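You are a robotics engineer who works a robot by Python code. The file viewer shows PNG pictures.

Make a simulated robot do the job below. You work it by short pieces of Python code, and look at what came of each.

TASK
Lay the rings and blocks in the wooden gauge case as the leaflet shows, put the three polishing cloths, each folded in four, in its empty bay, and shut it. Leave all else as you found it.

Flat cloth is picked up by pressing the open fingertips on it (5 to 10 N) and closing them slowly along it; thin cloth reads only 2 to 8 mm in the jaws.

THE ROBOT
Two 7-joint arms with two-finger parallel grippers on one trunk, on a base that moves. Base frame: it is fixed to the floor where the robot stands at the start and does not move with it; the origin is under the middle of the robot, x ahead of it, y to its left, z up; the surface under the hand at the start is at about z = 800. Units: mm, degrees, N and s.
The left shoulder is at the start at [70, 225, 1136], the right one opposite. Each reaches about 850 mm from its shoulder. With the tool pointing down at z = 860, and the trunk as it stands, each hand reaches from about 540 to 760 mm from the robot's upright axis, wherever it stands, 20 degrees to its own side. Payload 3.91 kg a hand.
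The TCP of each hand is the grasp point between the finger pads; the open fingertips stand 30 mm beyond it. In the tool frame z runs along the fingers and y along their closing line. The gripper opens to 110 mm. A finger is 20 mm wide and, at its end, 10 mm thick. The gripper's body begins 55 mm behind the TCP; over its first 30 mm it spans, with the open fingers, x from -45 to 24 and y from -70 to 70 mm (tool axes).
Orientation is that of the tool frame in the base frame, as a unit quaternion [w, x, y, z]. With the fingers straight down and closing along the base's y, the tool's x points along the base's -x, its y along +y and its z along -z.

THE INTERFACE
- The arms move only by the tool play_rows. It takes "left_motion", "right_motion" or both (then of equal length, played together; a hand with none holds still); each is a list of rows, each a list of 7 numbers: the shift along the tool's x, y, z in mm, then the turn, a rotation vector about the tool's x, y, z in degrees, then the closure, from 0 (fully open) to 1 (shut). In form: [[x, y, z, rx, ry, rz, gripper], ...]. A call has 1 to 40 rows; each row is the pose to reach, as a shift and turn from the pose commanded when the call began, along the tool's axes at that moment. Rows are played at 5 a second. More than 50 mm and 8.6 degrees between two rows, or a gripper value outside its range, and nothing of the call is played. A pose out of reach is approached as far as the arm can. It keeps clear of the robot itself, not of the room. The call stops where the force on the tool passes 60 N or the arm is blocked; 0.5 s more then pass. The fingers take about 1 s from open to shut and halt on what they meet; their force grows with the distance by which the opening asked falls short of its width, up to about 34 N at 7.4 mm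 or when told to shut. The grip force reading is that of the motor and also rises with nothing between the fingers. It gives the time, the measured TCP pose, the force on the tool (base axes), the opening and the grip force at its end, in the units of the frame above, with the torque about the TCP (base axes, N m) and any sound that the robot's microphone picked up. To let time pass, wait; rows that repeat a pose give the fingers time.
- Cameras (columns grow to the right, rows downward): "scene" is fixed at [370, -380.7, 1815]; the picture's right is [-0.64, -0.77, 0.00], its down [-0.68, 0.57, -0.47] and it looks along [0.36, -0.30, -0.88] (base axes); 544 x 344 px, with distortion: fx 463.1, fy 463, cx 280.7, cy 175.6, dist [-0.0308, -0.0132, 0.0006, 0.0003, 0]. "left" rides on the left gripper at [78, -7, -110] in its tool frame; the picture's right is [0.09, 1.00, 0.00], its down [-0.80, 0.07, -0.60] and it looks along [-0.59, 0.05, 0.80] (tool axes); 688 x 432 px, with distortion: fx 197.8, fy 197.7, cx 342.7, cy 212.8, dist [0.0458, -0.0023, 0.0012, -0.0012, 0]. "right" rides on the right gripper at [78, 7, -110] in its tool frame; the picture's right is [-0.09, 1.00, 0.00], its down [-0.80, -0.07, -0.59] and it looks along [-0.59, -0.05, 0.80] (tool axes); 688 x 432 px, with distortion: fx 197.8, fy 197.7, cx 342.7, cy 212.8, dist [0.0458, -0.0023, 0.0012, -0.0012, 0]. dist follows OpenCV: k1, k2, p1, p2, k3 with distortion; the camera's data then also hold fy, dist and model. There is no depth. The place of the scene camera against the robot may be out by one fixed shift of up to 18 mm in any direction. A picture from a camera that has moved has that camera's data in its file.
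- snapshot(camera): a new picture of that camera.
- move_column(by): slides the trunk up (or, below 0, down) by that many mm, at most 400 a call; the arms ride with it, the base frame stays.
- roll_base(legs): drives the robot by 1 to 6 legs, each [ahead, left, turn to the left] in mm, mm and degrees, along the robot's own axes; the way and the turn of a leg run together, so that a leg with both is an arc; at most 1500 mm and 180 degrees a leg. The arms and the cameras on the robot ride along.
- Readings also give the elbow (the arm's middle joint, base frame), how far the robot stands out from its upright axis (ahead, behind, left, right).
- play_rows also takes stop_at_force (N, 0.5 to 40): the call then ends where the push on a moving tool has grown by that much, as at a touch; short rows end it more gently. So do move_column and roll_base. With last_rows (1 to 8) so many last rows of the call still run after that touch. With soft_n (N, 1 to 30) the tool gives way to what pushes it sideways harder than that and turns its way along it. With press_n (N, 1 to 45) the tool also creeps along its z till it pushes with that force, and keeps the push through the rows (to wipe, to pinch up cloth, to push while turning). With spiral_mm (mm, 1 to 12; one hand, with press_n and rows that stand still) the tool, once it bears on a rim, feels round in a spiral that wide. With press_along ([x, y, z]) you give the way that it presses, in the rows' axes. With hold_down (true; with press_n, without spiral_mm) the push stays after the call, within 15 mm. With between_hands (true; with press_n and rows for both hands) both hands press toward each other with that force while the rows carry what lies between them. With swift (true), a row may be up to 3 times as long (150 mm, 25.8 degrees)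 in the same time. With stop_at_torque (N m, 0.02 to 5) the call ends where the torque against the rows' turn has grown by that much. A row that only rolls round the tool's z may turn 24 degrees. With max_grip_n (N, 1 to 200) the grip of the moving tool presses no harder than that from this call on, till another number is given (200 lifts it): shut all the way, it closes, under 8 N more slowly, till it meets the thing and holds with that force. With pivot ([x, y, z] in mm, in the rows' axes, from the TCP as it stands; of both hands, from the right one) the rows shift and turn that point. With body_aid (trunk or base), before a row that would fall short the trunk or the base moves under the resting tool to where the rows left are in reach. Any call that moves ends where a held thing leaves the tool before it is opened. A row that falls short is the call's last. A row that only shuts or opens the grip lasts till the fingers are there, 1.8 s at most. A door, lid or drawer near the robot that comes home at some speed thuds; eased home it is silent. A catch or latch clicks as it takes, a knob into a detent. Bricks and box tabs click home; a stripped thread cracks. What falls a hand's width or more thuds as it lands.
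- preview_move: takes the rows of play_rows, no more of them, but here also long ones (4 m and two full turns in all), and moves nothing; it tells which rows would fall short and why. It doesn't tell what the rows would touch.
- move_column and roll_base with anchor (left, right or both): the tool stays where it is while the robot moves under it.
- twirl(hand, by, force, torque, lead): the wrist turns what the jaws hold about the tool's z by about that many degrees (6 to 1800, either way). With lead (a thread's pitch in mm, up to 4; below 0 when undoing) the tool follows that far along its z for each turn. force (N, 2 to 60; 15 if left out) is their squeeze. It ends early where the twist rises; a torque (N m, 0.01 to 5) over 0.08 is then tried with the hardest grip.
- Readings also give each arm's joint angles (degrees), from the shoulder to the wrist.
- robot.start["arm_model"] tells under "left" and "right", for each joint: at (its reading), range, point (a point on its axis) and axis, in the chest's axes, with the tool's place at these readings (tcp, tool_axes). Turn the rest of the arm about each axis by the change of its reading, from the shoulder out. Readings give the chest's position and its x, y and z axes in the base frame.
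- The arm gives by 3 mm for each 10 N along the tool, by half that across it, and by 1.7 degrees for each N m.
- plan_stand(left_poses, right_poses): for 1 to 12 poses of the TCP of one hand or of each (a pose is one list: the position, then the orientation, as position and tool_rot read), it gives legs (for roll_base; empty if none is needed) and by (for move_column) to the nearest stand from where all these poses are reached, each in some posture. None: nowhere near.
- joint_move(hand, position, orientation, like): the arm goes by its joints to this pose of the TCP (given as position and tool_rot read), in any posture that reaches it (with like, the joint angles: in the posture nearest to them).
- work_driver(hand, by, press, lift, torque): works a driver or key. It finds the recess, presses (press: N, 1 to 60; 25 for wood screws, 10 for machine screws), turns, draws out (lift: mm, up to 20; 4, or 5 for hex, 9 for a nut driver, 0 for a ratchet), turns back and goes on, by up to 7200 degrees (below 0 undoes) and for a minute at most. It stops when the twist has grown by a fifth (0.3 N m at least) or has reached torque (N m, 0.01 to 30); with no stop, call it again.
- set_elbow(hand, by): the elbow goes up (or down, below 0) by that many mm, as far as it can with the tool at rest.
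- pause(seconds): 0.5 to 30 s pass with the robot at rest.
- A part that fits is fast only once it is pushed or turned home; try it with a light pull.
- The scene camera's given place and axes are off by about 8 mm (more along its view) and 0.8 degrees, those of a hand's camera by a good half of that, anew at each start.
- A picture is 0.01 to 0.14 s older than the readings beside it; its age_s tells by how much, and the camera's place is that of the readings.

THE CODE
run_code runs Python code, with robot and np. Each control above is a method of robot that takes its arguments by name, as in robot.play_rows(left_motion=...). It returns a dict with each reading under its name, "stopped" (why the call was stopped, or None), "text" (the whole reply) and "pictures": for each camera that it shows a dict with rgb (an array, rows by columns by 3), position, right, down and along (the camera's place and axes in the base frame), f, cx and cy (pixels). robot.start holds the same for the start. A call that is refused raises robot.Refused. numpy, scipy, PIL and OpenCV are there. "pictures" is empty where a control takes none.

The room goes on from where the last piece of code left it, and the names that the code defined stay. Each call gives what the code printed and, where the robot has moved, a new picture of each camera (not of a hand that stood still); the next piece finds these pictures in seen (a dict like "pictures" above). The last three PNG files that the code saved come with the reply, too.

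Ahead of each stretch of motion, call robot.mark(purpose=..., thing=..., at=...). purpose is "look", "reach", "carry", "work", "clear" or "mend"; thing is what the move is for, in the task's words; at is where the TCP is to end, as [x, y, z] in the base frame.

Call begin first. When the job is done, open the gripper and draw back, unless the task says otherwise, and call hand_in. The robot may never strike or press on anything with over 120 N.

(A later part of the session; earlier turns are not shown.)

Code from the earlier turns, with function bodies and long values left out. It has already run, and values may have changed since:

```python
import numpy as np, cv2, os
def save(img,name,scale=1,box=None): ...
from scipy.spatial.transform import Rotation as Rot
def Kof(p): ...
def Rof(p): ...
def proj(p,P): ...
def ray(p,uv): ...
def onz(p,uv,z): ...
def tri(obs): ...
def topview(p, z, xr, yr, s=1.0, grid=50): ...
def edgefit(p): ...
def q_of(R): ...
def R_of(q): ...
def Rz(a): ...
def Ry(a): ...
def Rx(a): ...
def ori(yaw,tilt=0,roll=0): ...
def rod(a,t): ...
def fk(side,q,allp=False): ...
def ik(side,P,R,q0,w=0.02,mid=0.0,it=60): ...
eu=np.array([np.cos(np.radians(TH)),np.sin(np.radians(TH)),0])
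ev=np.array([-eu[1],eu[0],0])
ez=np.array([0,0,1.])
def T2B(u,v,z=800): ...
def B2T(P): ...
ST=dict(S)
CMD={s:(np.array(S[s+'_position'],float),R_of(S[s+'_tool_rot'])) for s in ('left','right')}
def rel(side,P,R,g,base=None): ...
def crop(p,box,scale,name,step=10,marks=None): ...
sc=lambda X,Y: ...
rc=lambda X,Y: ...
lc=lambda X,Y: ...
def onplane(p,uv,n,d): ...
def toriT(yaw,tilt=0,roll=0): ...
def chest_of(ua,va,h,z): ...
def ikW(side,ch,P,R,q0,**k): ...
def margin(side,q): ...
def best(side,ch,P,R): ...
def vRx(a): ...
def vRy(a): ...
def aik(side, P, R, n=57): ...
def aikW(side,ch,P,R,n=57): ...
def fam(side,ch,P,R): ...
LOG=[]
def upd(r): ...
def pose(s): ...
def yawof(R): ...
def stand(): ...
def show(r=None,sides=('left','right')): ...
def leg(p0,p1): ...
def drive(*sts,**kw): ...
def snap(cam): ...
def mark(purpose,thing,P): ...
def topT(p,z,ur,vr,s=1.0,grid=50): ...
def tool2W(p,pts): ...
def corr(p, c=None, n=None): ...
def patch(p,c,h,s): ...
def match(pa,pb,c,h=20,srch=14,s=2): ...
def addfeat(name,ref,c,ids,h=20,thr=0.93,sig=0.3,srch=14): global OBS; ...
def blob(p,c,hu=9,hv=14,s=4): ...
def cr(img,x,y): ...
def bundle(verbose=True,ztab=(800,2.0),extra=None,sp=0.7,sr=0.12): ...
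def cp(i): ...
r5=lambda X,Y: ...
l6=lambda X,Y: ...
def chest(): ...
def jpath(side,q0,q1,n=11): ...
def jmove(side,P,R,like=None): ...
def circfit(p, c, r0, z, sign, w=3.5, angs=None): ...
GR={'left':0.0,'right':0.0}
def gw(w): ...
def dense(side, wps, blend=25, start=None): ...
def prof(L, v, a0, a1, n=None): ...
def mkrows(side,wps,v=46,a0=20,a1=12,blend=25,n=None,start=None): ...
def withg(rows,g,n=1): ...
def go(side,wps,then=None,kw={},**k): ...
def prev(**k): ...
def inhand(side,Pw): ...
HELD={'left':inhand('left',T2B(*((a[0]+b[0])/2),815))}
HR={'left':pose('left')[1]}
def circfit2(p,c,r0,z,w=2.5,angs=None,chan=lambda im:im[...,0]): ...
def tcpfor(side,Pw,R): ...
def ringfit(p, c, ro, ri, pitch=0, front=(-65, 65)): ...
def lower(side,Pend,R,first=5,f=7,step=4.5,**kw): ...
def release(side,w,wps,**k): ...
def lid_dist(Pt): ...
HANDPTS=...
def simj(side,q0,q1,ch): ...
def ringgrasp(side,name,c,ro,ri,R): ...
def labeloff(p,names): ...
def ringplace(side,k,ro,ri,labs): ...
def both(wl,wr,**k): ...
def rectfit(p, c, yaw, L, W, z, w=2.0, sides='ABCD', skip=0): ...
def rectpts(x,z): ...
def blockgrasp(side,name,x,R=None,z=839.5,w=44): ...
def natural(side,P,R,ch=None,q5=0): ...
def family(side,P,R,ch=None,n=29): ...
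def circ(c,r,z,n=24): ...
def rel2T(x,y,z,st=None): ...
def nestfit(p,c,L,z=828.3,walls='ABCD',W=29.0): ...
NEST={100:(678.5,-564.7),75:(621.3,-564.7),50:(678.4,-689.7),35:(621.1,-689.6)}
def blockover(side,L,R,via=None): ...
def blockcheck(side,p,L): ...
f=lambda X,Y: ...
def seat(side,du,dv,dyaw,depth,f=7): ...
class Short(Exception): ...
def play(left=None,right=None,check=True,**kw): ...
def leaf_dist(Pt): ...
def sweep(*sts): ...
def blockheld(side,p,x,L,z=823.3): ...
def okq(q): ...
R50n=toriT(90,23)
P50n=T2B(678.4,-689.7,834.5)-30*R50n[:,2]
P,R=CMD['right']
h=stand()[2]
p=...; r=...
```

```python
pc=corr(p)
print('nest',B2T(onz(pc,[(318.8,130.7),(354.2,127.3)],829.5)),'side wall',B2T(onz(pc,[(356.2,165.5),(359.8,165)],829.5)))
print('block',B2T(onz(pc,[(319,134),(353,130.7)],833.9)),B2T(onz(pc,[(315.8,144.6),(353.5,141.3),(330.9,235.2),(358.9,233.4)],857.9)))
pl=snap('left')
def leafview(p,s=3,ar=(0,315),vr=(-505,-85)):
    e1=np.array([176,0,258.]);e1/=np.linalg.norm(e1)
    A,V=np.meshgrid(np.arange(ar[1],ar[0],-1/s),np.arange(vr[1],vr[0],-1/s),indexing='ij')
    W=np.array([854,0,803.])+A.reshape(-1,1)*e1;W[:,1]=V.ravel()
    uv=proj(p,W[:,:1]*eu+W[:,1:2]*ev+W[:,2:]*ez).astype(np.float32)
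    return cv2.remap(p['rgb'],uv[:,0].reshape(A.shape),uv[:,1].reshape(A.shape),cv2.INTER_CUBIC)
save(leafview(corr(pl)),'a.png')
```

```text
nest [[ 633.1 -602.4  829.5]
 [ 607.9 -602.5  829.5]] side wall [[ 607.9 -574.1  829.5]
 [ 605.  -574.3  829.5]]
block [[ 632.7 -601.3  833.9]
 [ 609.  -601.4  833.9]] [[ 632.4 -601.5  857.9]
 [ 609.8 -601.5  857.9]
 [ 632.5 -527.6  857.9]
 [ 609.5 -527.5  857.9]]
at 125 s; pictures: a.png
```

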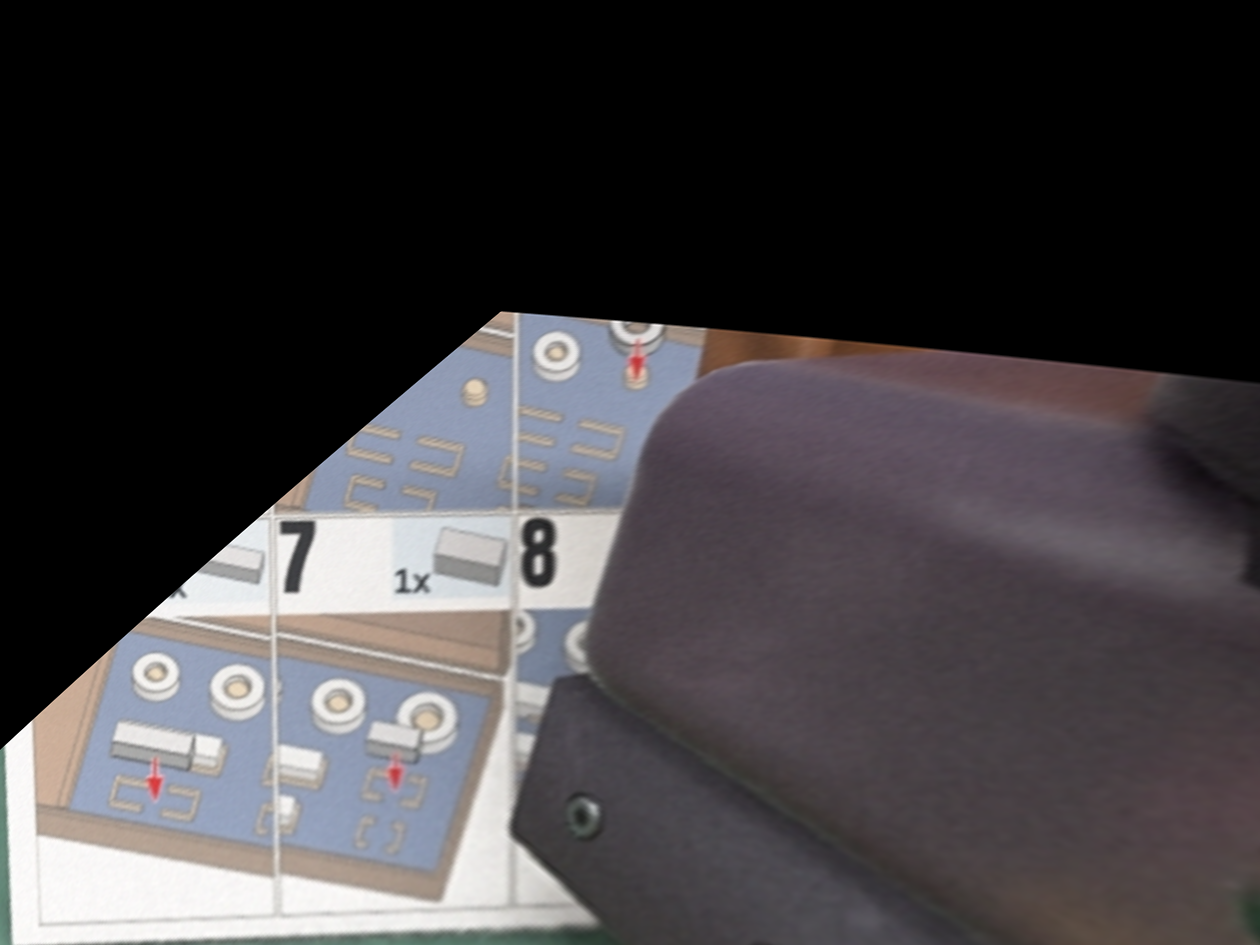

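```python
p=seat('right',-0.45,0.0,-0.25,14)
crop(p,(250,80,440,260),5,'a.png',10)
```

```text
t 127.0 stopped stopped in row 7 (right hand): the force on the tool changed by as much as was asked; the commanded pose now lies on the row's line, as far along as the tool got stand [ 264.6 -575.2   19.6] chest z 1286.0
  | right joints allow a turn about the tool's z of: [10.0, -120.0]
  | stopped in row 7 (right hand): the force on the tool changed by as much as was asked; the commanded pose now lies on the row's line, as far along as the tool got
  right T [ 620.3 -564.   870.3] yaw 89.5 z [0.003, 0.0, -1.0] w 23.7 gf 34.0 F [-0.8 -0.1 -1.1] q [-15, 7, -23, 120, 1, -104, -47]
moved [-0.1  0.1 -3.4]
at 127 s; pictures: scene, right, a.png
```

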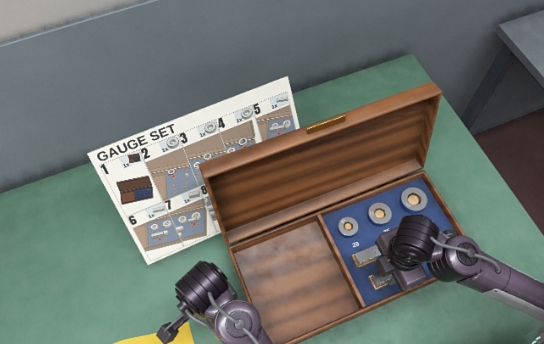

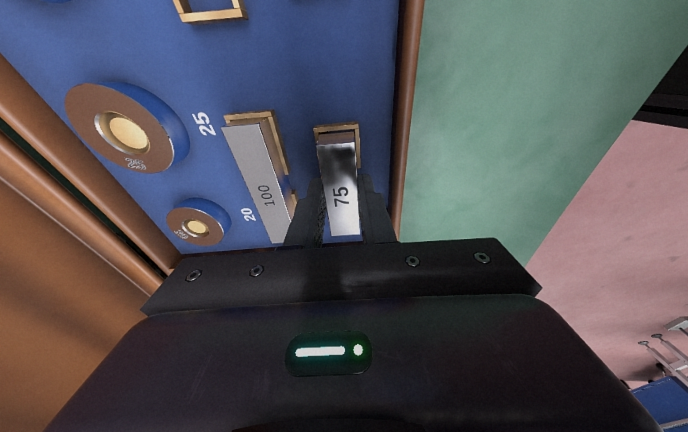

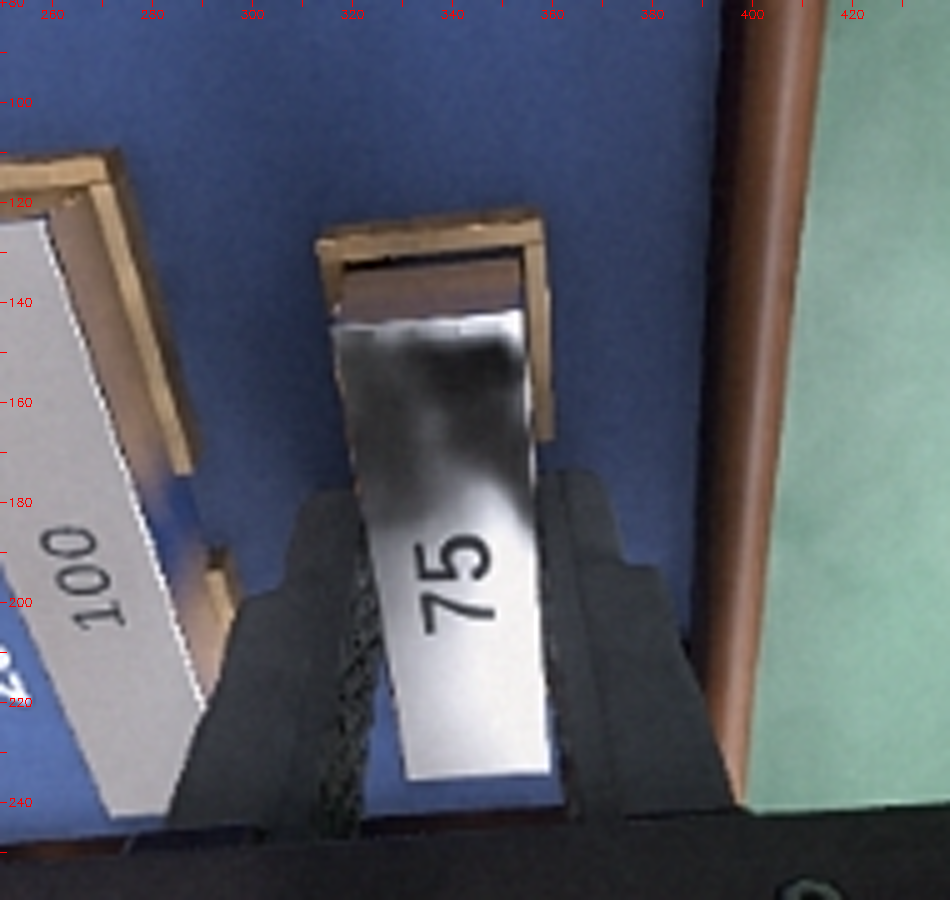

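```python
print([np.round(B2T(l['right_torque']),2).tolist() for l in LOG[-3:]])
pc=corr(p);f=lambda X,Y:(250+X/5-0.5,80+Y/5-0.5)
print('nest',B2T(onz(pc,[f(341,260),f(524,245)],830)),'block',B2T(onz(pc,[f(344,272),f(518,257)],830.4)))
P,R=CMD['right'];Q=P+T2B(0,-0.8,0)
rows=[rel('right',Q+[0,0,z],R,1) for z in (0.6,0.3,-1.5,-4,-6.5,-9,-10.5)]
r=play(right=rows,stop_at_force=7);show(r,['right']);print('moved',B2T(pose('right')[0]-P))
p=snap('right');crop(p,(250,80,440,260),5,'a.png',10)
```

```text
[[0.04, -0.18, -0.06], [-0.29, -0.11, -0.01], [0.04, -0.22, -0.12]]
nest [[ 632.9 -602.9  830. ]
 [ 607.5 -602.4  830. ]] block [[ 632.7 -601.4  830.4]
 [ 608.4 -601.   830.4]]
t 128.5 stopped stopped in row 5 (right hand): the force on the tool changed by as much as was asked; the commanded pose now lies on the row's line, as far along as the tool got stand [ 264.6 -575.2   19.6] chest z 1286.0
  | right joints allow a turn about the tool's z of: [10.0, -120.0]
  | stopped in row 5 (right hand): the force on the tool changed by as much as was asked; the commanded pose now lies on the row's line, as far along as the tool got
  right T [ 620.5 -564.3  870.2] yaw 89.5 z [0.0, 0.0, -1.0] w 23.7 gf 34.1 F [-1.2 -0.2 -1.4] q [-15, 6, -23, 120, 1, -104, -47]
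moved [ 0.2 -0.4 -0.1]
at 129 s; pictures: scene, a.png
```

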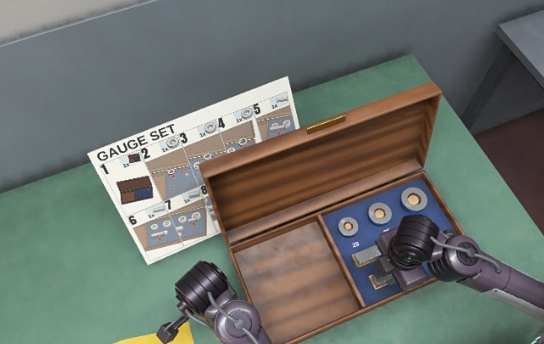

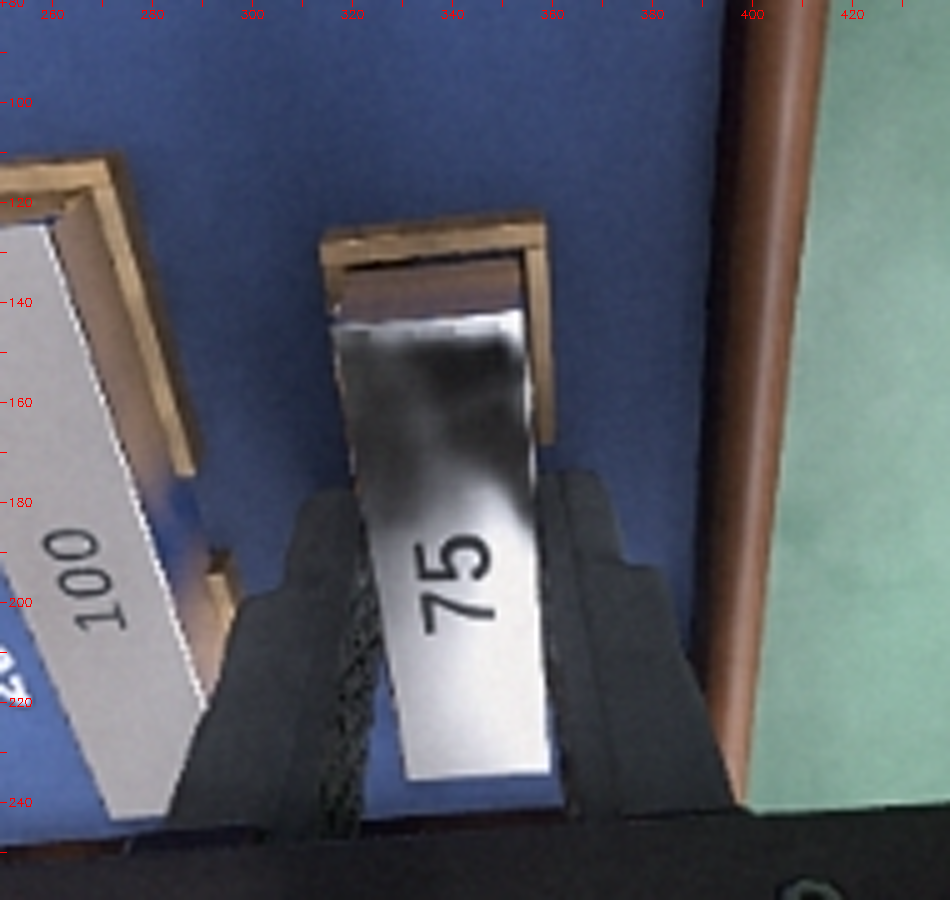

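```python
P,R=CMD['right']
r=play(right=[[0,0,0,0,0,0,1.0]]*2,press_n=8,spiral_mm=2);show(r,['right']);print('moved',B2T(pose('right')[0]-P))
p=snap('right');crop(p,(250,80,440,260),5,'a.png',10)
```

```text
t 132.0 stopped stopped in row 2 (right hand): it sank and bears again, or is held from two sides; the commanded pose is now the measured one stand [ 264.6 -575.2   19.6] chest z 1285.9
  | right joints allow a turn about the tool's z of: [10.0, -120.0]
  | the right tool went since the first touch: [-0.4, 0.4, -8.0]
  | stopped in row 2 (right hand): it sank and bears again, or is held from two sides; the commanded pose is now the measured one
  right T [ 620.1 -564.7  861.9] yaw 89.7 z [0.0, 0.0, -1.0] w 23.7 gf 34.0 F [-0.3  1.3  0.7] q [-15, 6, -23, 119, 0, -103, -47]
moved [-0.4 -0.3 -8.3]
at 132 s; pictures: scene, right, a.png
```

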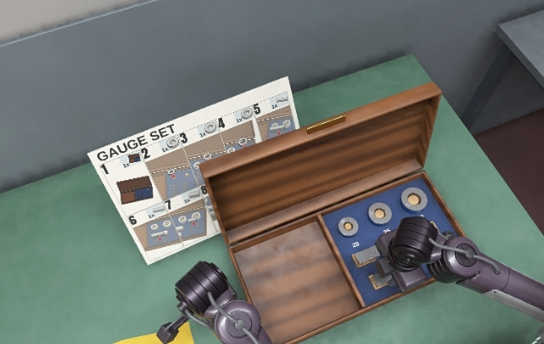

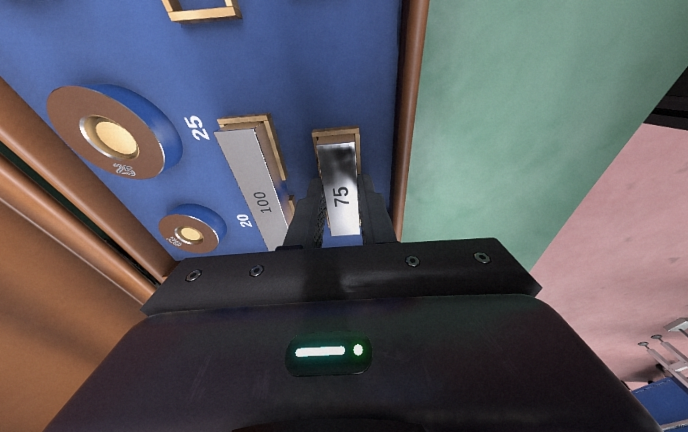

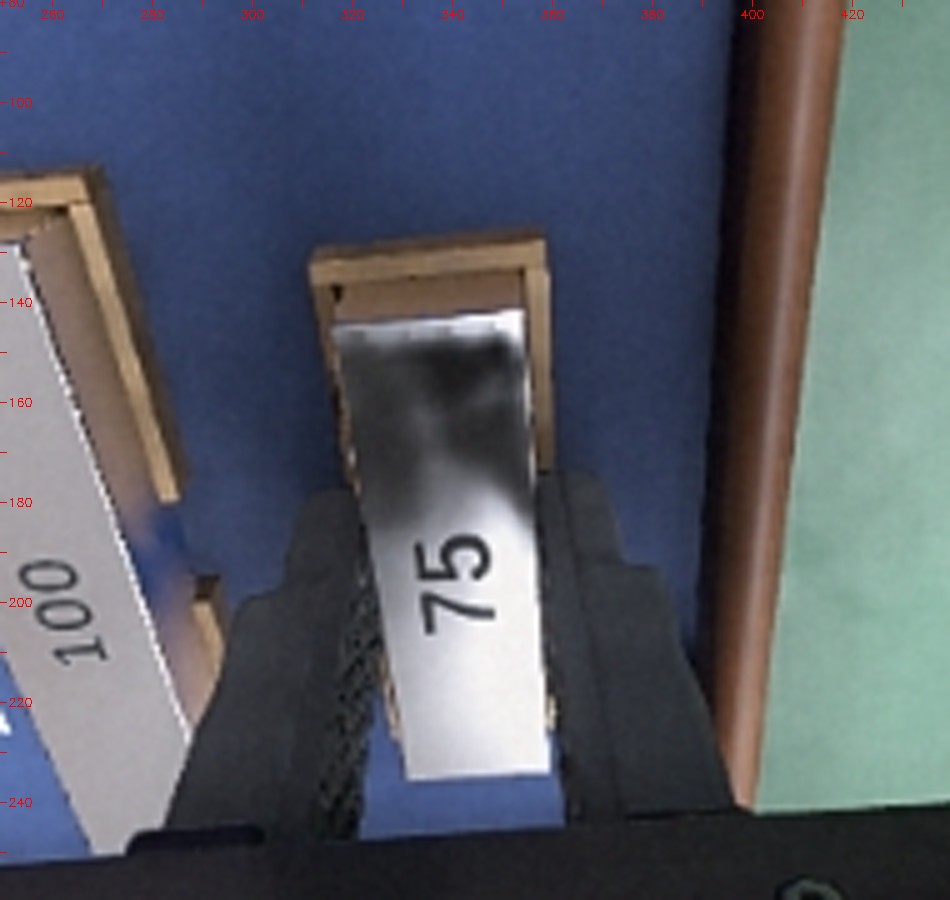

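```python
def abs_of(side,row,start=None):
    P,R=start or CMD[side];return P+R@np.array(row[:3]),R@Rot.from_rotvec(row[3:6],degrees=True).as_matrix()
def clearance(side,rows,q5s=(-20,0,20),verbose=True):
    c,Rc=chest();best=[1e9,1e9]
    for row in rows:
        P,R=abs_of(side,row);dh=min(lid_dist(B2T(P+HANDPTS@R.T)).min(),leaf_dist(B2T(P+HANDPTS@R.T)).min());da=1e9
        for q5 in q5s:
            q=natural(side,P,R,q5=q5)
            if q is None: continue
            pts=fk(side,q,True)[2];L=np.vstack([np.linspace(pts[3],pts[4],12),np.linspace(pts[4],pts[5],4),np.linspace(pts[5],pts[6],3)])
            da=min(da,lid_dist(B2T(c+L@Rc.T)).min())
        if verbose: print(B2T(P).round(),'hand',round(dh),'arm axis',round(da),None if q is None else q.round().astype(int).tolist())
        best=[min(best[0],dh),min(best[1],da)]
    return best
R50=toriT(93.5,22);P50=T2B(958.5,-777.5,813)-30*R50[:,2];Ppre=P50-42*R50[:,2]
P,R=CMD['right'];GR['right']=gw(34)
rows=[[0,0,0,0,0,0,gw(34)]]+mkrows('right',[(P+[0,0,48],R,gw(34)),(T2B(690,-800,905),toriT(92,3),gw(48)),(T2B(830,-880,885),toriT(93.5,18),gw(48)),(T2B(950,-850,882),R50,gw(48)),(Ppre,R50,gw(48))],blend=36,a0=12,a1=9)
clearance('right',rows+[rel('right',P50,R50,0)]);prev(right=rows+[rel('right',P50,R50,gw(48))])
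```

```text
[ 620. -565.  862.] hand 131 arm axis 225 [-11, 12, -29, 118, 20, -103, -58]
[ 620. -565.  874.] hand 131 arm axis 228 [-11, 12, -30, 120, 20, -105, -58]
[ 621. -568.  897.] hand 133 arm axis 232 [-9, 13, -30, 123, 20, -109, -57]
[ 630. -597.  909.] hand 127 arm axis 226 [-12, 13, -24, 126, 20, -111, -63]
[ 642. -640.  908.] hand 115 arm axis 214 [-17, 11, -14, 128, 20, -110, -73]
[ 655. -682.  907.] hand 102 arm axis 201 [-19, 7, -4, 129, 20, -109, -84]
[ 668. -725.  907.] hand 89 arm axis 188 [-19, 3, 6, 128, 20, -110, -95]
[ 681. -768.  906.] hand 77 arm axis 176 [-17, 0, 15, 126, 20, -110, -105]
[ 703. -806.  903.] hand 60 arm axis 161 [-11, -2, 24, 121, 20, -112, -115]
[ 741. -829.  898.] hand 41 arm axis 141 [-1, -2, 32, 112, 20, -113, -123]
[ 779. -851.  892.] hand 49 arm axis 137 [8, 1, 37, 101, 20, -113, -129]
[ 819. -872.  887.] hand 75 arm axis 143 [17, 5, 42, 89, 20, -112, -134]
[ 862. -872.  884.] hand 81 arm axis 127 [25, 8, 42, 76, 20, -110, -134]
[ 905. -861.  883.] hand 77 arm axis 108 [33, 11, 41, 64, 20, -106, -133]
[ 938. -850.  882.] hand 67 arm axis 93 [40, 14, 41, 53, 20, -101, -133]
[ 953. -830.  881.] hand 47 arm axis 76 [43, 14, 40, 48, 20, -98, -131]
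[ 958. -813.  880.] hand 32 arm axis 62 [44, 12, 39, 48, 20, -98, -130]
[ 960. -804.  880.] hand 25 arm axis 55 [44, 12, 38, 48, 20, -97, -129]
[ 959. -789.  841.] hand 21 arm axis 42 [45, 11, 41, 41, 20, -90, -130]
every row is in reach
at 132 s; pictures: scene
```

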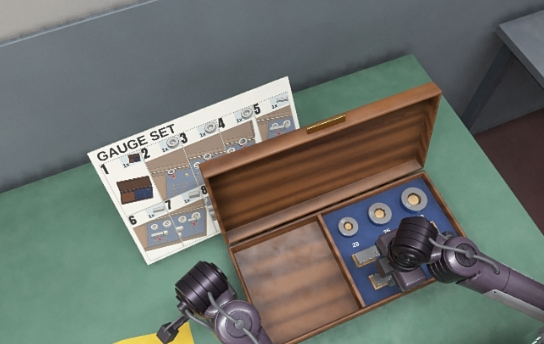

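```python
def armclr(side,q,ch):
    c,Rc=ch;pts=fk(side,q,True)[2];L=np.vstack([np.linspace(pts[3],pts[4],12),np.linspace(pts[4],pts[5],4),np.linspace(pts[5],pts[6],3)])
    return lid_dist(B2T(c+L@Rc.T)).min()
for st in [tuple(stand())+(1286,),(290,-600,10,1286),(290,-600,6,1236)]:
  for tilt in (22,30):
    R_=toriT(93.5,tilt);P_=T2B(958.5,-777.5,813)-30*R_[:,2];ch=chest_of(*st);Q,m=aikW('right',ch,P_,R_,15)
    print(np.round(st),tilt,[(int(q[4]),int(q[5]),int(q[3]),int(armclr('right',q,ch))) for q in Q if q[1]<88 and q[5]<0])
```

```text
[ 265. -575.   20. 1286.] 22 [(-48, -81, 25, 108), (-36, -86, 34, 97), (-24, -89, 38, 84), (-12, -90, 41, 72), (0, -90, 42, 60), (12, -90, 41, 49), (24, -89, 38, 39), (36, -86, 34, 32), (48, -81, 25, 28)]
[ 265. -575.   20. 1286.] 30 [(-36, -84, 22, 117), (-24, -88, 29, 102), (-12, -90, 33, 90), (0, -90, 34, 80), (12, -90, 33, 70), (24, -88, 29, 62), (36, -84, 22, 57)]
[ 290 -600   10 1286] 22 [(-48, -77, 23, 109), (-36, -84, 32, 108), (-24, -86, 37, 95), (-12, -88, 40, 82), (0, -88, 41, 70), (12, -88, 40, 59), (24, -86, 37, 49), (36, -84, 32, 40), (48, -77, 23, 37)]
[ 290 -600   10 1286] 30 [(-36, -82, 22, 126), (-24, -86, 30, 113), (-12, -88, 33, 101), (0, -88, 34, 90), (12, -88, 33, 80), (24, -86, 30, 72), (36, -82, 22, 67)]
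[ 290 -600    6 1236] 22 [(-60, -74, 15, 108), (-48, -87, 30, 108), (-36, -91, 37, 105), (-24, -93, 41, 93), (-12, -94, 44, 81), (0, -94, 44, 70), (12, -94, 44, 60), (24, -93, 41, 50), (36, -91, 37, 41), (48, -87, 30, 35), (60, -74, 15, 38)]
[ 290 -600    6 1236] 30 [(-48, -84, 20, 126), (-36, -90, 30, 122), (-24, -93, 36, 110), (-12, -94, 38, 99), (0, -94, 39, 89), (12, -94, 38, 79), (24, -93, 36, 71), (36, -90, 30, 65), (48, -84, 20, 62)]
at 132 s; pictures: none, as the robot has not moved
```

```python
R50=toriT(93.5,24);P50=T2B(958.5,-777.5,813)-30*R50[:,2]
P,R=CMD['right'];GR['right']=gw(34)
rows=[[0,0,0,0,0,0,gw(34)]]+mkrows('right',[(P+[0,0,48],R,gw(34)),(T2B(690,-800,903),toriT(92,3),gw(48)),(T2B(830,-880,880),toriT(93.5,18),gw(48)),(T2B(950,-850,872),R50,gw(48))],blend=36,a0=12,a1=12)
print(clearance('right',rows,(-30,0,30,50),False))
mark('reach','block 50',P50)
r=play(right=rows);show(r,['right']);print('arm clearance',armclr('right',ST['right_joint angles'],chest()))
pr=snap('right');x,e=rectfit(corr(pr),(958.5,-777.5),93.5,50,23.6,823.3,w=4);x,e=rectfit(corr(pr),x[:2],x[2],50,23.6,823.3,w=2);print(x,e)
crop(pr,(260,120,430,260),5,'a.png',10,proj(corr(pr),rectpts(x,823.3)))
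```

```text
[np.float64(41.097735868969885), np.float64(79.03894445649199)]
t 136.9 stopped None stand [ 264.6 -575.2   19.6] chest z 1286.1
  | right joints allow a turn about the tool's z of: [350.0, -110.0]
  right T [ 949.3 -850.4  871.1] yaw 93.2 z [-0.025, 0.405, -0.914] w 47.4 gf 0.1 F [-0.5  0.5  3.4] q [41, 14, 47, 49, 3, -99, -119]
arm clearance 108.33723161875052
[ 958.9 -776.3   94.7   50.1   23.3] 0.10547260443005246
at 137 s; pictures: scene, right, a.png
```

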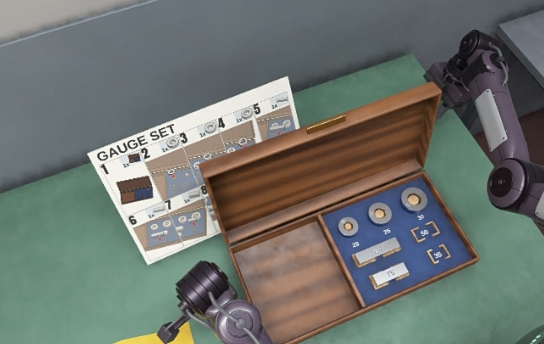

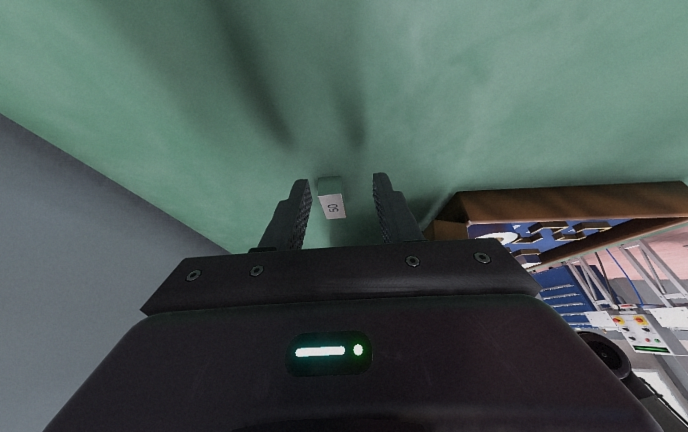

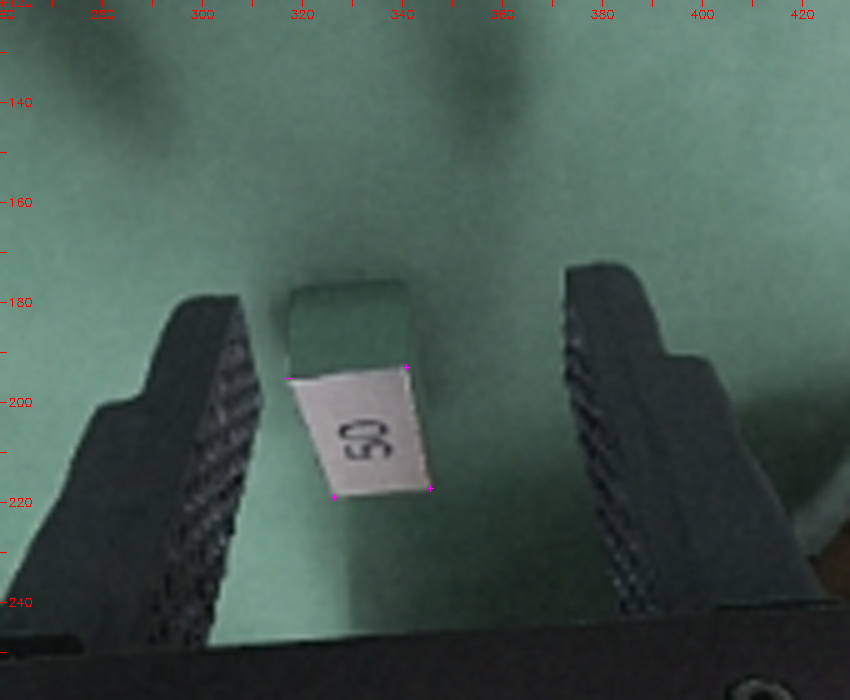

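```python
R50=toriT(94.6,24);P50=T2B(958.9-0.16,-776.3+2,813)-30*R50[:,2];Ppre=P50-30*R50[:,2]
q=natural('right',Ppre,R50,q5=-28);print(q,armclr('right',q,chest()));jpath('right',ST['right_joint angles'],q,5)
r=jmove('right',Ppre,R50,q);show(r,['right']);print('arm clearance',armclr('right',ST['right_joint angles'],chest()))
pr=snap('right');x,e=rectfit(corr(pr),x[:2],x[2],50,23.6,823.3,w=2.5);print(x,e)
ps=snap('scene');crop(ps,(390,0,544,160),6,'a.png')
```

```text
[ 43.7  14.4  48.6  42.6 -28.  -95.2 -90. ] 94.40717872566027
0.0 [ 947.3 -850.1  874.6] [-0.02, 0.4, -0.92] elbow [ 623.4 -778.9 1079.3] wrist [ 950.9 -926.6 1048.5]
0.2 [ 952.3 -839.1  872.4] [-0.03, 0.4, -0.92] elbow [ 625.5 -778.2 1081.4] wrist [ 957.3 -914.7 1046.6]
0.5 [ 956.6 -826.8  870.8] [-0.03, 0.4, -0.92] elbow [ 627.6 -777.5 1083.6] wrist [ 962.3 -902.1 1045.2]
0.8 [ 960.1 -813.4  869.9] [-0.03, 0.4, -0.92] elbow [ 629.6 -776.8 1085.8] wrist [ 965.9 -889.1 1044.1]
1.0 [ 962.6 -798.9  869.8] [-0.03, 0.4, -0.91] elbow [ 631.6 -776.2 1088. ] wrist [ 968.  -875.8 1043.5]
t 138.4 stopped None stand [ 264.6 -575.2   19.6] chest z 1286.1
  right T [ 960.9 -798.1  867.8] yaw 94.8 z [-0.037, 0.404, -0.914] w 47.4 gf 0.1 F [1.3 1.8 2.7] q [43, 14, 49, 44, -30, -96, -89]
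arm clearance 94.86036718116587
[ 958.8 -776.9   95.5   49.6   23.3] 0.10383293928411597
at 138 s; pictures: scene, right, a.png
```

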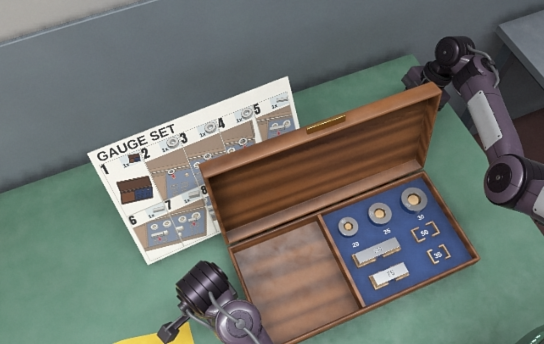

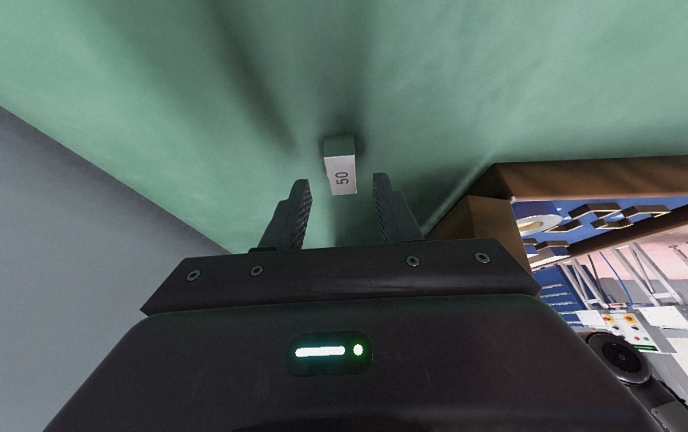

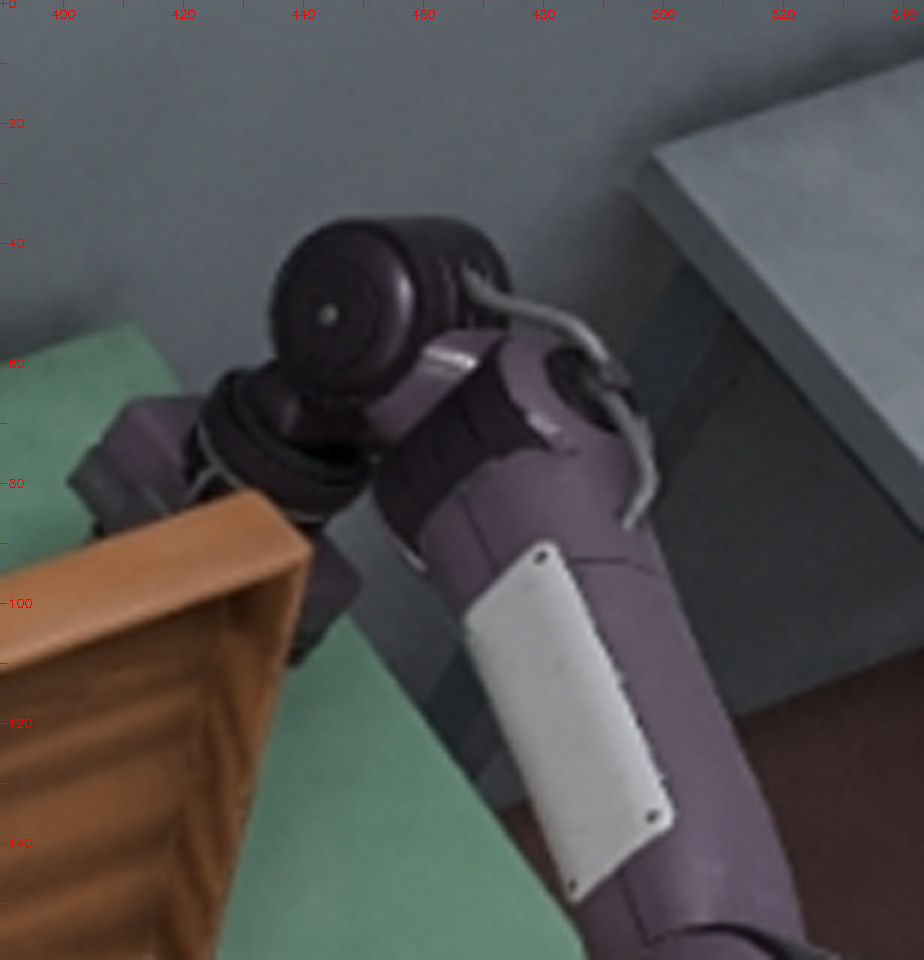

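```python
R50=toriT(95.1,24);P50=T2B(958.8-0.16,-776.8+2,813)-30*R50[:,2]
r=play(right=withg(mkrows('right',[(P50,R50,gw(44))],a0=8,a1=4),1.0));show(r,['right'])
p=snap('right');blockheld('right',p,x,50)
R50n=HR['right'];P50n=tcpfor('right',T2B(*NEST[50],846),R50n);print(B2T(P50n))
res=[]
for z in (1286,):
  for h in range(-10,41,5):
    for ua in range(60,261,20):
        for va in range(-340,-640,-30):
            ch=chest_of(ua,va,h,z);ok=[]
            for dz in (0,25):
                Q,m=aikW('right',ch,P50n+[0,0,dz],R50n,29);sel=(Q[:,5]<-50)&(Q[:,5]>-111.5)&(Q[:,1]<88)&(Q[:,1]>-5)&(np.abs(Q[:,4])<40)
                ok.append(Q[sel][np.abs(Q[sel][:,4]).argmin()] if sel.any() else None)
            if all(o is not None for o in ok): res.append((round(np.hypot(ua-265,va+575)+np.hypot(ua-250,va+600)+3*abs(h-20)+3*abs(h+10)),ua,va,h,z,ok[1].round().astype(int).tolist()))
for r_ in sorted(res)[:12]: print(r_)
```

```text
t 140.6 stopped None stand [ 264.6 -575.2   19.6] chest z 1286.0
  | right joints allow a turn about the tool's z of: [340.0, -110.0]
  right T [ 959.7 -787.7  840.1] yaw 94.7 z [-0.035, 0.404, -0.914] w 23.4 gf 33.7 F [-0.2  1.6  2.5] q [42, 14, 47, 40, -29, -91, -89]
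block [ 958.9 -776.6   95.    49.9   23.6] 0.11024126801423684
[-3.4 -0.2 19.9] yaw 89.76462780754179
[ 678.2 -700.8  862.8]
(428, 120, -490, 15, 1286, [20, -5, 33, 88, 24, -111, -127])
(434, 100, -520, 15, 1286, [23, -5, 28, 84, 30, -109, -128])
(434, 100, -520, 20, 1286, [21, -4, 36, 88, 24, -110, -125])
(445, 100, -550, 25, 1286, [18, -4, 36, 92, 30, -111, -127])
(454, 80, -550, 20, 1286, [23, -4, 31, 84, 30, -108, -126])
(462, 100, -490, 10, 1286, [26, -4, 26, 78, 30, -108, -130])
(462, 100, -490, 15, 1286, [24, -5, 35, 84, 18, -109, -123])
(462, 100, -490, 20, 1286, [23, -4, 44, 88, 12, -110, -120])
(464, 100, -520, 25, 1286, [20, -4, 44, 92, 18, -111, -123])
(466, 120, -460, 5, 1286, [26, -5, 23, 78, 30, -109, -132])
(466, 120, -460, 10, 1286, [24, -4, 30, 83, 24, -110, -129])
(466, 120, -460, 15, 1286, [22, -5, 41, 87, 12, -111, -122])
at 141 s; pictures: scene, right, a.png
```

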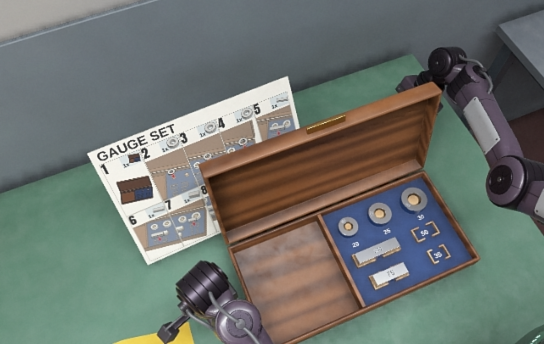

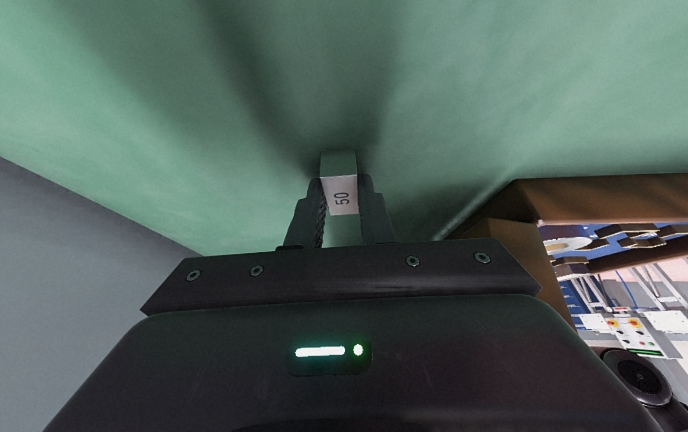

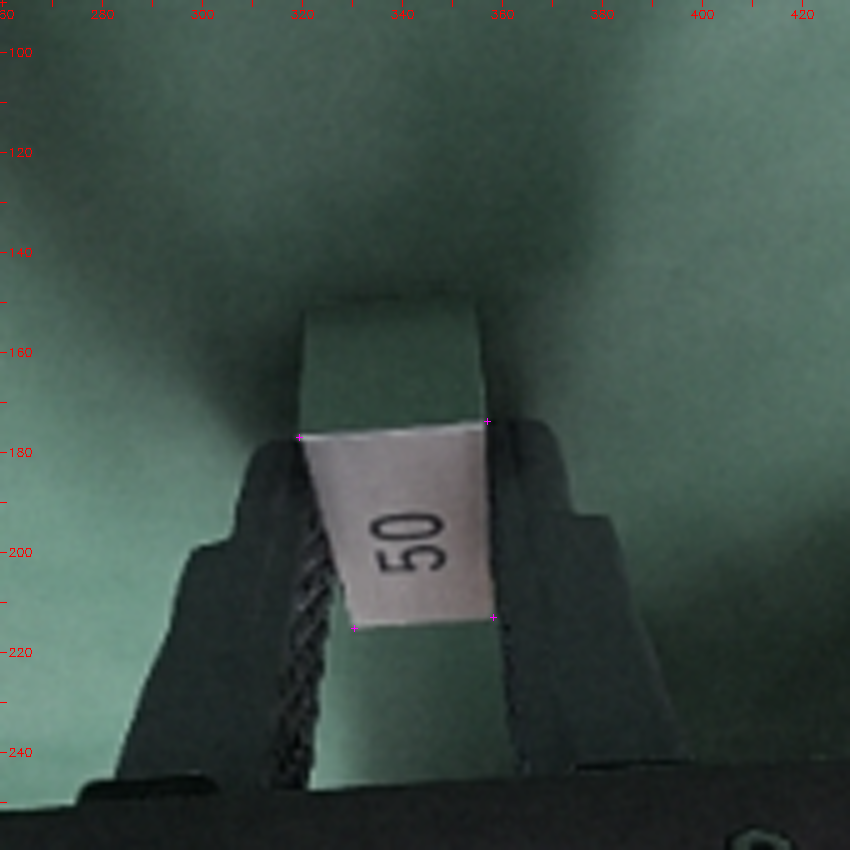

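```python
P,R=CMD['right'];Rc_=Rz(7.6)@R50n
rows=mkrows('right',[(P+T2B(0,-15,35),R,1),(T2B(945,-860,886),Rc_,1),(T2B(895,-875,888),Rc_,1)],blend=25,a0=12)
print(clearance('right',rows,(-30,-15),False))
mark('carry','block 50',P50n)
r=play(right=rows);show(r,['right'])
if sweep((88,-490,12))>30:
    r=drive((88,-490,12));show(r)
    Pa=tcpfor('right',T2B(*NEST[50],858),R50n)
    rows=mkrows('right',[(Pa+T2B(0,-10,16),R50n,1),(Pa,R50n,1)],a1=5,blend=14);prev(right=rows+[rel('right',Pa-[0,0,14],R50n,1)])
    family('right',Pa,R50n,n=15)
```

```text
[np.float64(22.254078554758543), np.float64(80.46882385921147)]
t 142.3 stopped None stand [ 264.6 -575.2   19.6] chest z 1286.1
  | right joints allow a turn about the tool's z of: [80.0, -100.0]
  right T [ 894.1 -875.4  886.7] yaw 97.3 z [-0.047, 0.406, -0.913] w 23.4 gf 34.2 F [0.2 0.2 1.4] q [39, 10, 66, 62, -40, -111, -94]
clearance lid, leaflet {'left': [99.0, 136.0], 'right': [85.0, 344.0]} axis to table leg 344
t 143.7 stopped None stand [  86.5 -488.4   12.1] chest z 1286.1
  left T [ 538.4 -170.5  899.9] yaw -82.4 z [0.002, -0.004, -1.0] w 23.4 gf 34.5 F [-0.6 -2.8 -1.9] q [14, 2, -5, 94, 9, -108, -99]
  right T [ 670.6 -865.5  889.8] yaw 89.7 z [0.007, 0.405, -0.914] w 23.4 gf 34.2 F [0.1 0.6 0.4] q [39, 11, 65, 61, -40, -111, -94]
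every row is in reach
[  41   -5   65   63  -72 -111  -56] 4 [ 271. -215. -220.]
[  38   -6   61   67  -60 -109  -65] 6 [ 260. -208. -229.]
[  35   -7   56   71  -48 -107  -74] 8 [ 250. -202. -236.]
[  33   -8   52   73  -36 -106  -84] 9 [ 242. -199. -243.]
[  31   -8   48   75  -24 -105  -92] 10 [ 235. -198. -247.]
[  30   -7   44   76  -12 -105 -101] 10 [ 229. -200. -251.]
[  29   -6   40   76    0 -105 -110] 10 [ 225. -203. -254.]
[  28   -5   36   76   12 -105 -119] 10 [ 223. -208. -256.]
[  28   -4   32   75   24 -105 -128] 10 [ 223. -215. -256.]
[  28   -2   28   73   36 -106 -137] 9 [ 225. -224. -255.]
[  29    0   24   71   48 -107 -146] 8 [ 229. -233. -252.]
[  30    3   20   67   60 -109 -155] 6 [ 235. -244. -247.]
[  32    5   16   63   72 -111 -165] 4 [ 242. -257. -241.]
at 144 s; pictures: scene, right, left
```

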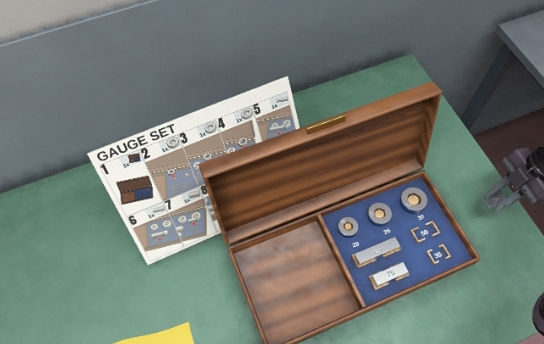

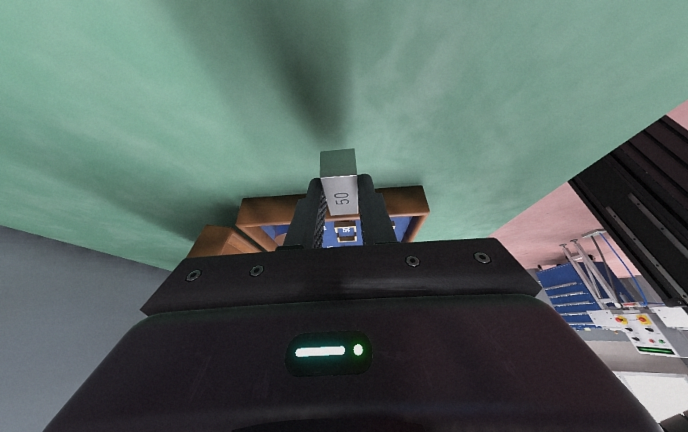

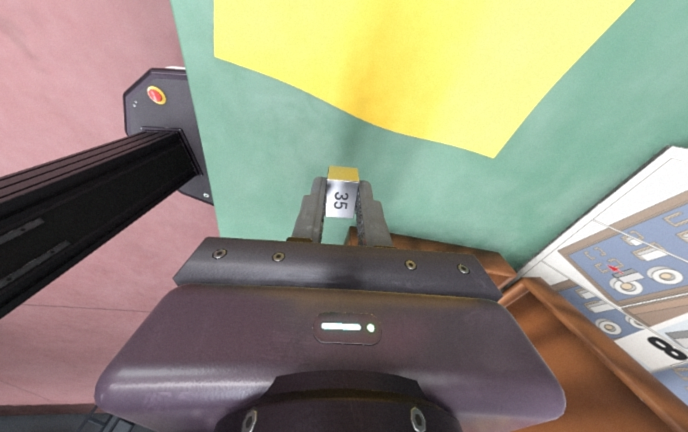

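```python
r=play(right=rows);show(r,['right']);p=snap('right');y=blockcheck('right',p,50)
pc=corr(p);P,Rm=pose('right')
def nestpts(L,z,du=0,dv=0): return rectpts(np.array([NEST[L][0]+du,NEST[L][1]+dv,90,L+1.3,25.3]),z)
crop(p,(295,115,385,235),10,'a.png',10,proj(pc,np.vstack([nestpts(50,829.5),rectpts(y,B2T(P+Rm@HELD['right'])[2]-24)])))
```

```text
t 145.9 stopped None stand [  86.6 -488.5   12.1] chest z 1286.1
  | right joints allow a turn about the tool's z of: [70.0, -120.0]
  right T [ 680.5 -702.8  872.9] yaw 89.8 z [-0.006, 0.408, -0.913] w 23.4 gf 34.2 F [0.3 2.5 0.4] q [33, -9, 54, 74, -39, -107, -82]
block by arm [ 680.6 -691.6  856.1]
block seen [ 680.5 -692.1   90.1   49.4   23.3] 0.10068926392822952
100 off [  -1.4 -321.3] (array([ 677.1, -886. ,   89.9,  105. ,   28.8]), array([30, 32,  0,  0]), 2.5)
75 off [-4.4  5.3] (array([ 616.9, -559.4,   93.1,   80. ,   28.5]), array([3, 0, 0, 9]), 2.4)
50 off [-1.1  2.1] (array([ 677.3, -687.6,   89.1,   55. ,   28.8]), array([ 4,  1,  0, 15]), 3.0)
35 off [-2.   2.7] (array([ 619.1, -686.9,   89.9,   39.9,   29. ]), array([12, 12, 23, 23]), 3.0)
at 146 s; pictures: scene, right, a.png
```

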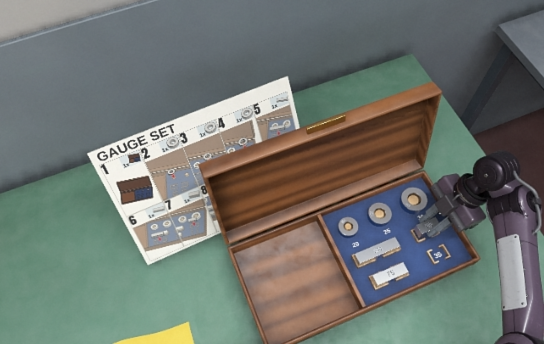

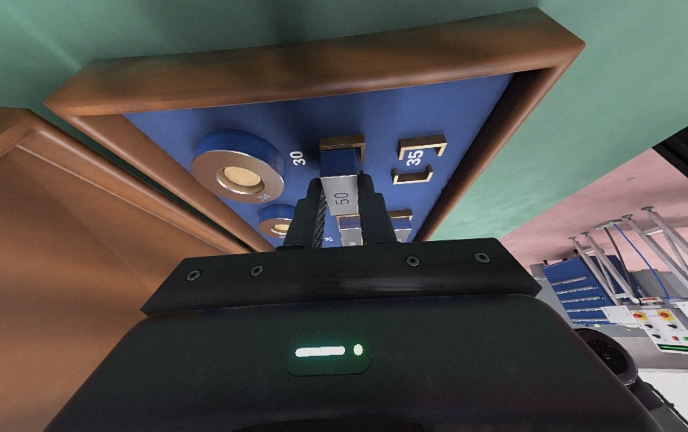

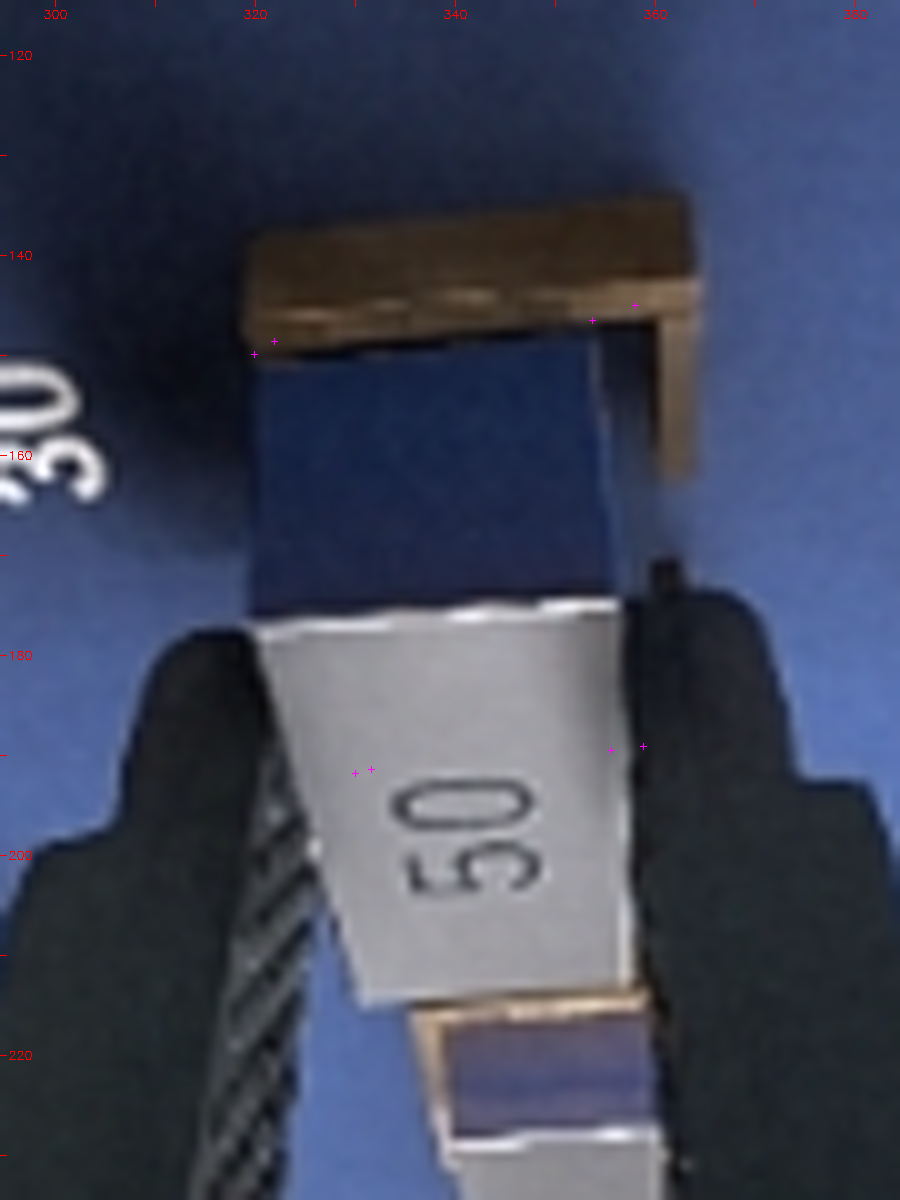

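```python
print(nestfit(pc,(620,-689),35,z=830.2,W=28.5))
a=B2T(onz(pc,(360.3,146.3),830.2));b=B2T(onz(pc,[(353.6,147.5),(320,150.5)],832.1));print(a,b)
du=(a[0]+12.6)-b[:,0].mean();dv=(a[1]+0.75)-b[:,1].mean();print(du,dv)
du,dv=(du-3.1)/2,(dv+2.9)/2
P0_=CMD['right'][0].copy()
p=seat('right',du,dv,-0.1,12.5)
if P0_[2]-pose('right')[0][2]<6:
    P,R=CMD['right'];r=play(right=[[0,0,0,0,0,0,1.0]]*2,press_n=8,spiral_mm=2,press_along=[float(x) for x in R.T@[0,0,-1.]]);show(r,['right']);print('moved',B2T(pose('right')[0]-P));p=snap('right')
crop(p,(250,80,440,260),5,'a.png',10)
```

```text
(array([ 620.1, -689.1,   89.9,   39.3,   28.5]), array([12, 12, 23, 22]), 2.9)
[ 664.3 -714.7  830.2] [[ 669.  -716.   832.1]
 [ 692.2 -716.2  832.1]]
-3.766556916654281 2.127983892874795
t 147.6 stopped None stand [  86.6 -488.4   12.1] chest z 1286.2
  | right joints allow a turn about the tool's z of: [70.0, -120.0]
  right T [ 677.3 -700.   862. ] yaw 89.8 z [-0.003, 0.408, -0.913] w 23.4 gf 34.3 F [0.  3.3 5. ] q [32, -9, 53, 74, -40, -105, -81]
moved [ -3.3   2.7 -10.9]
at 148 s; pictures: scene, right, a.png
```

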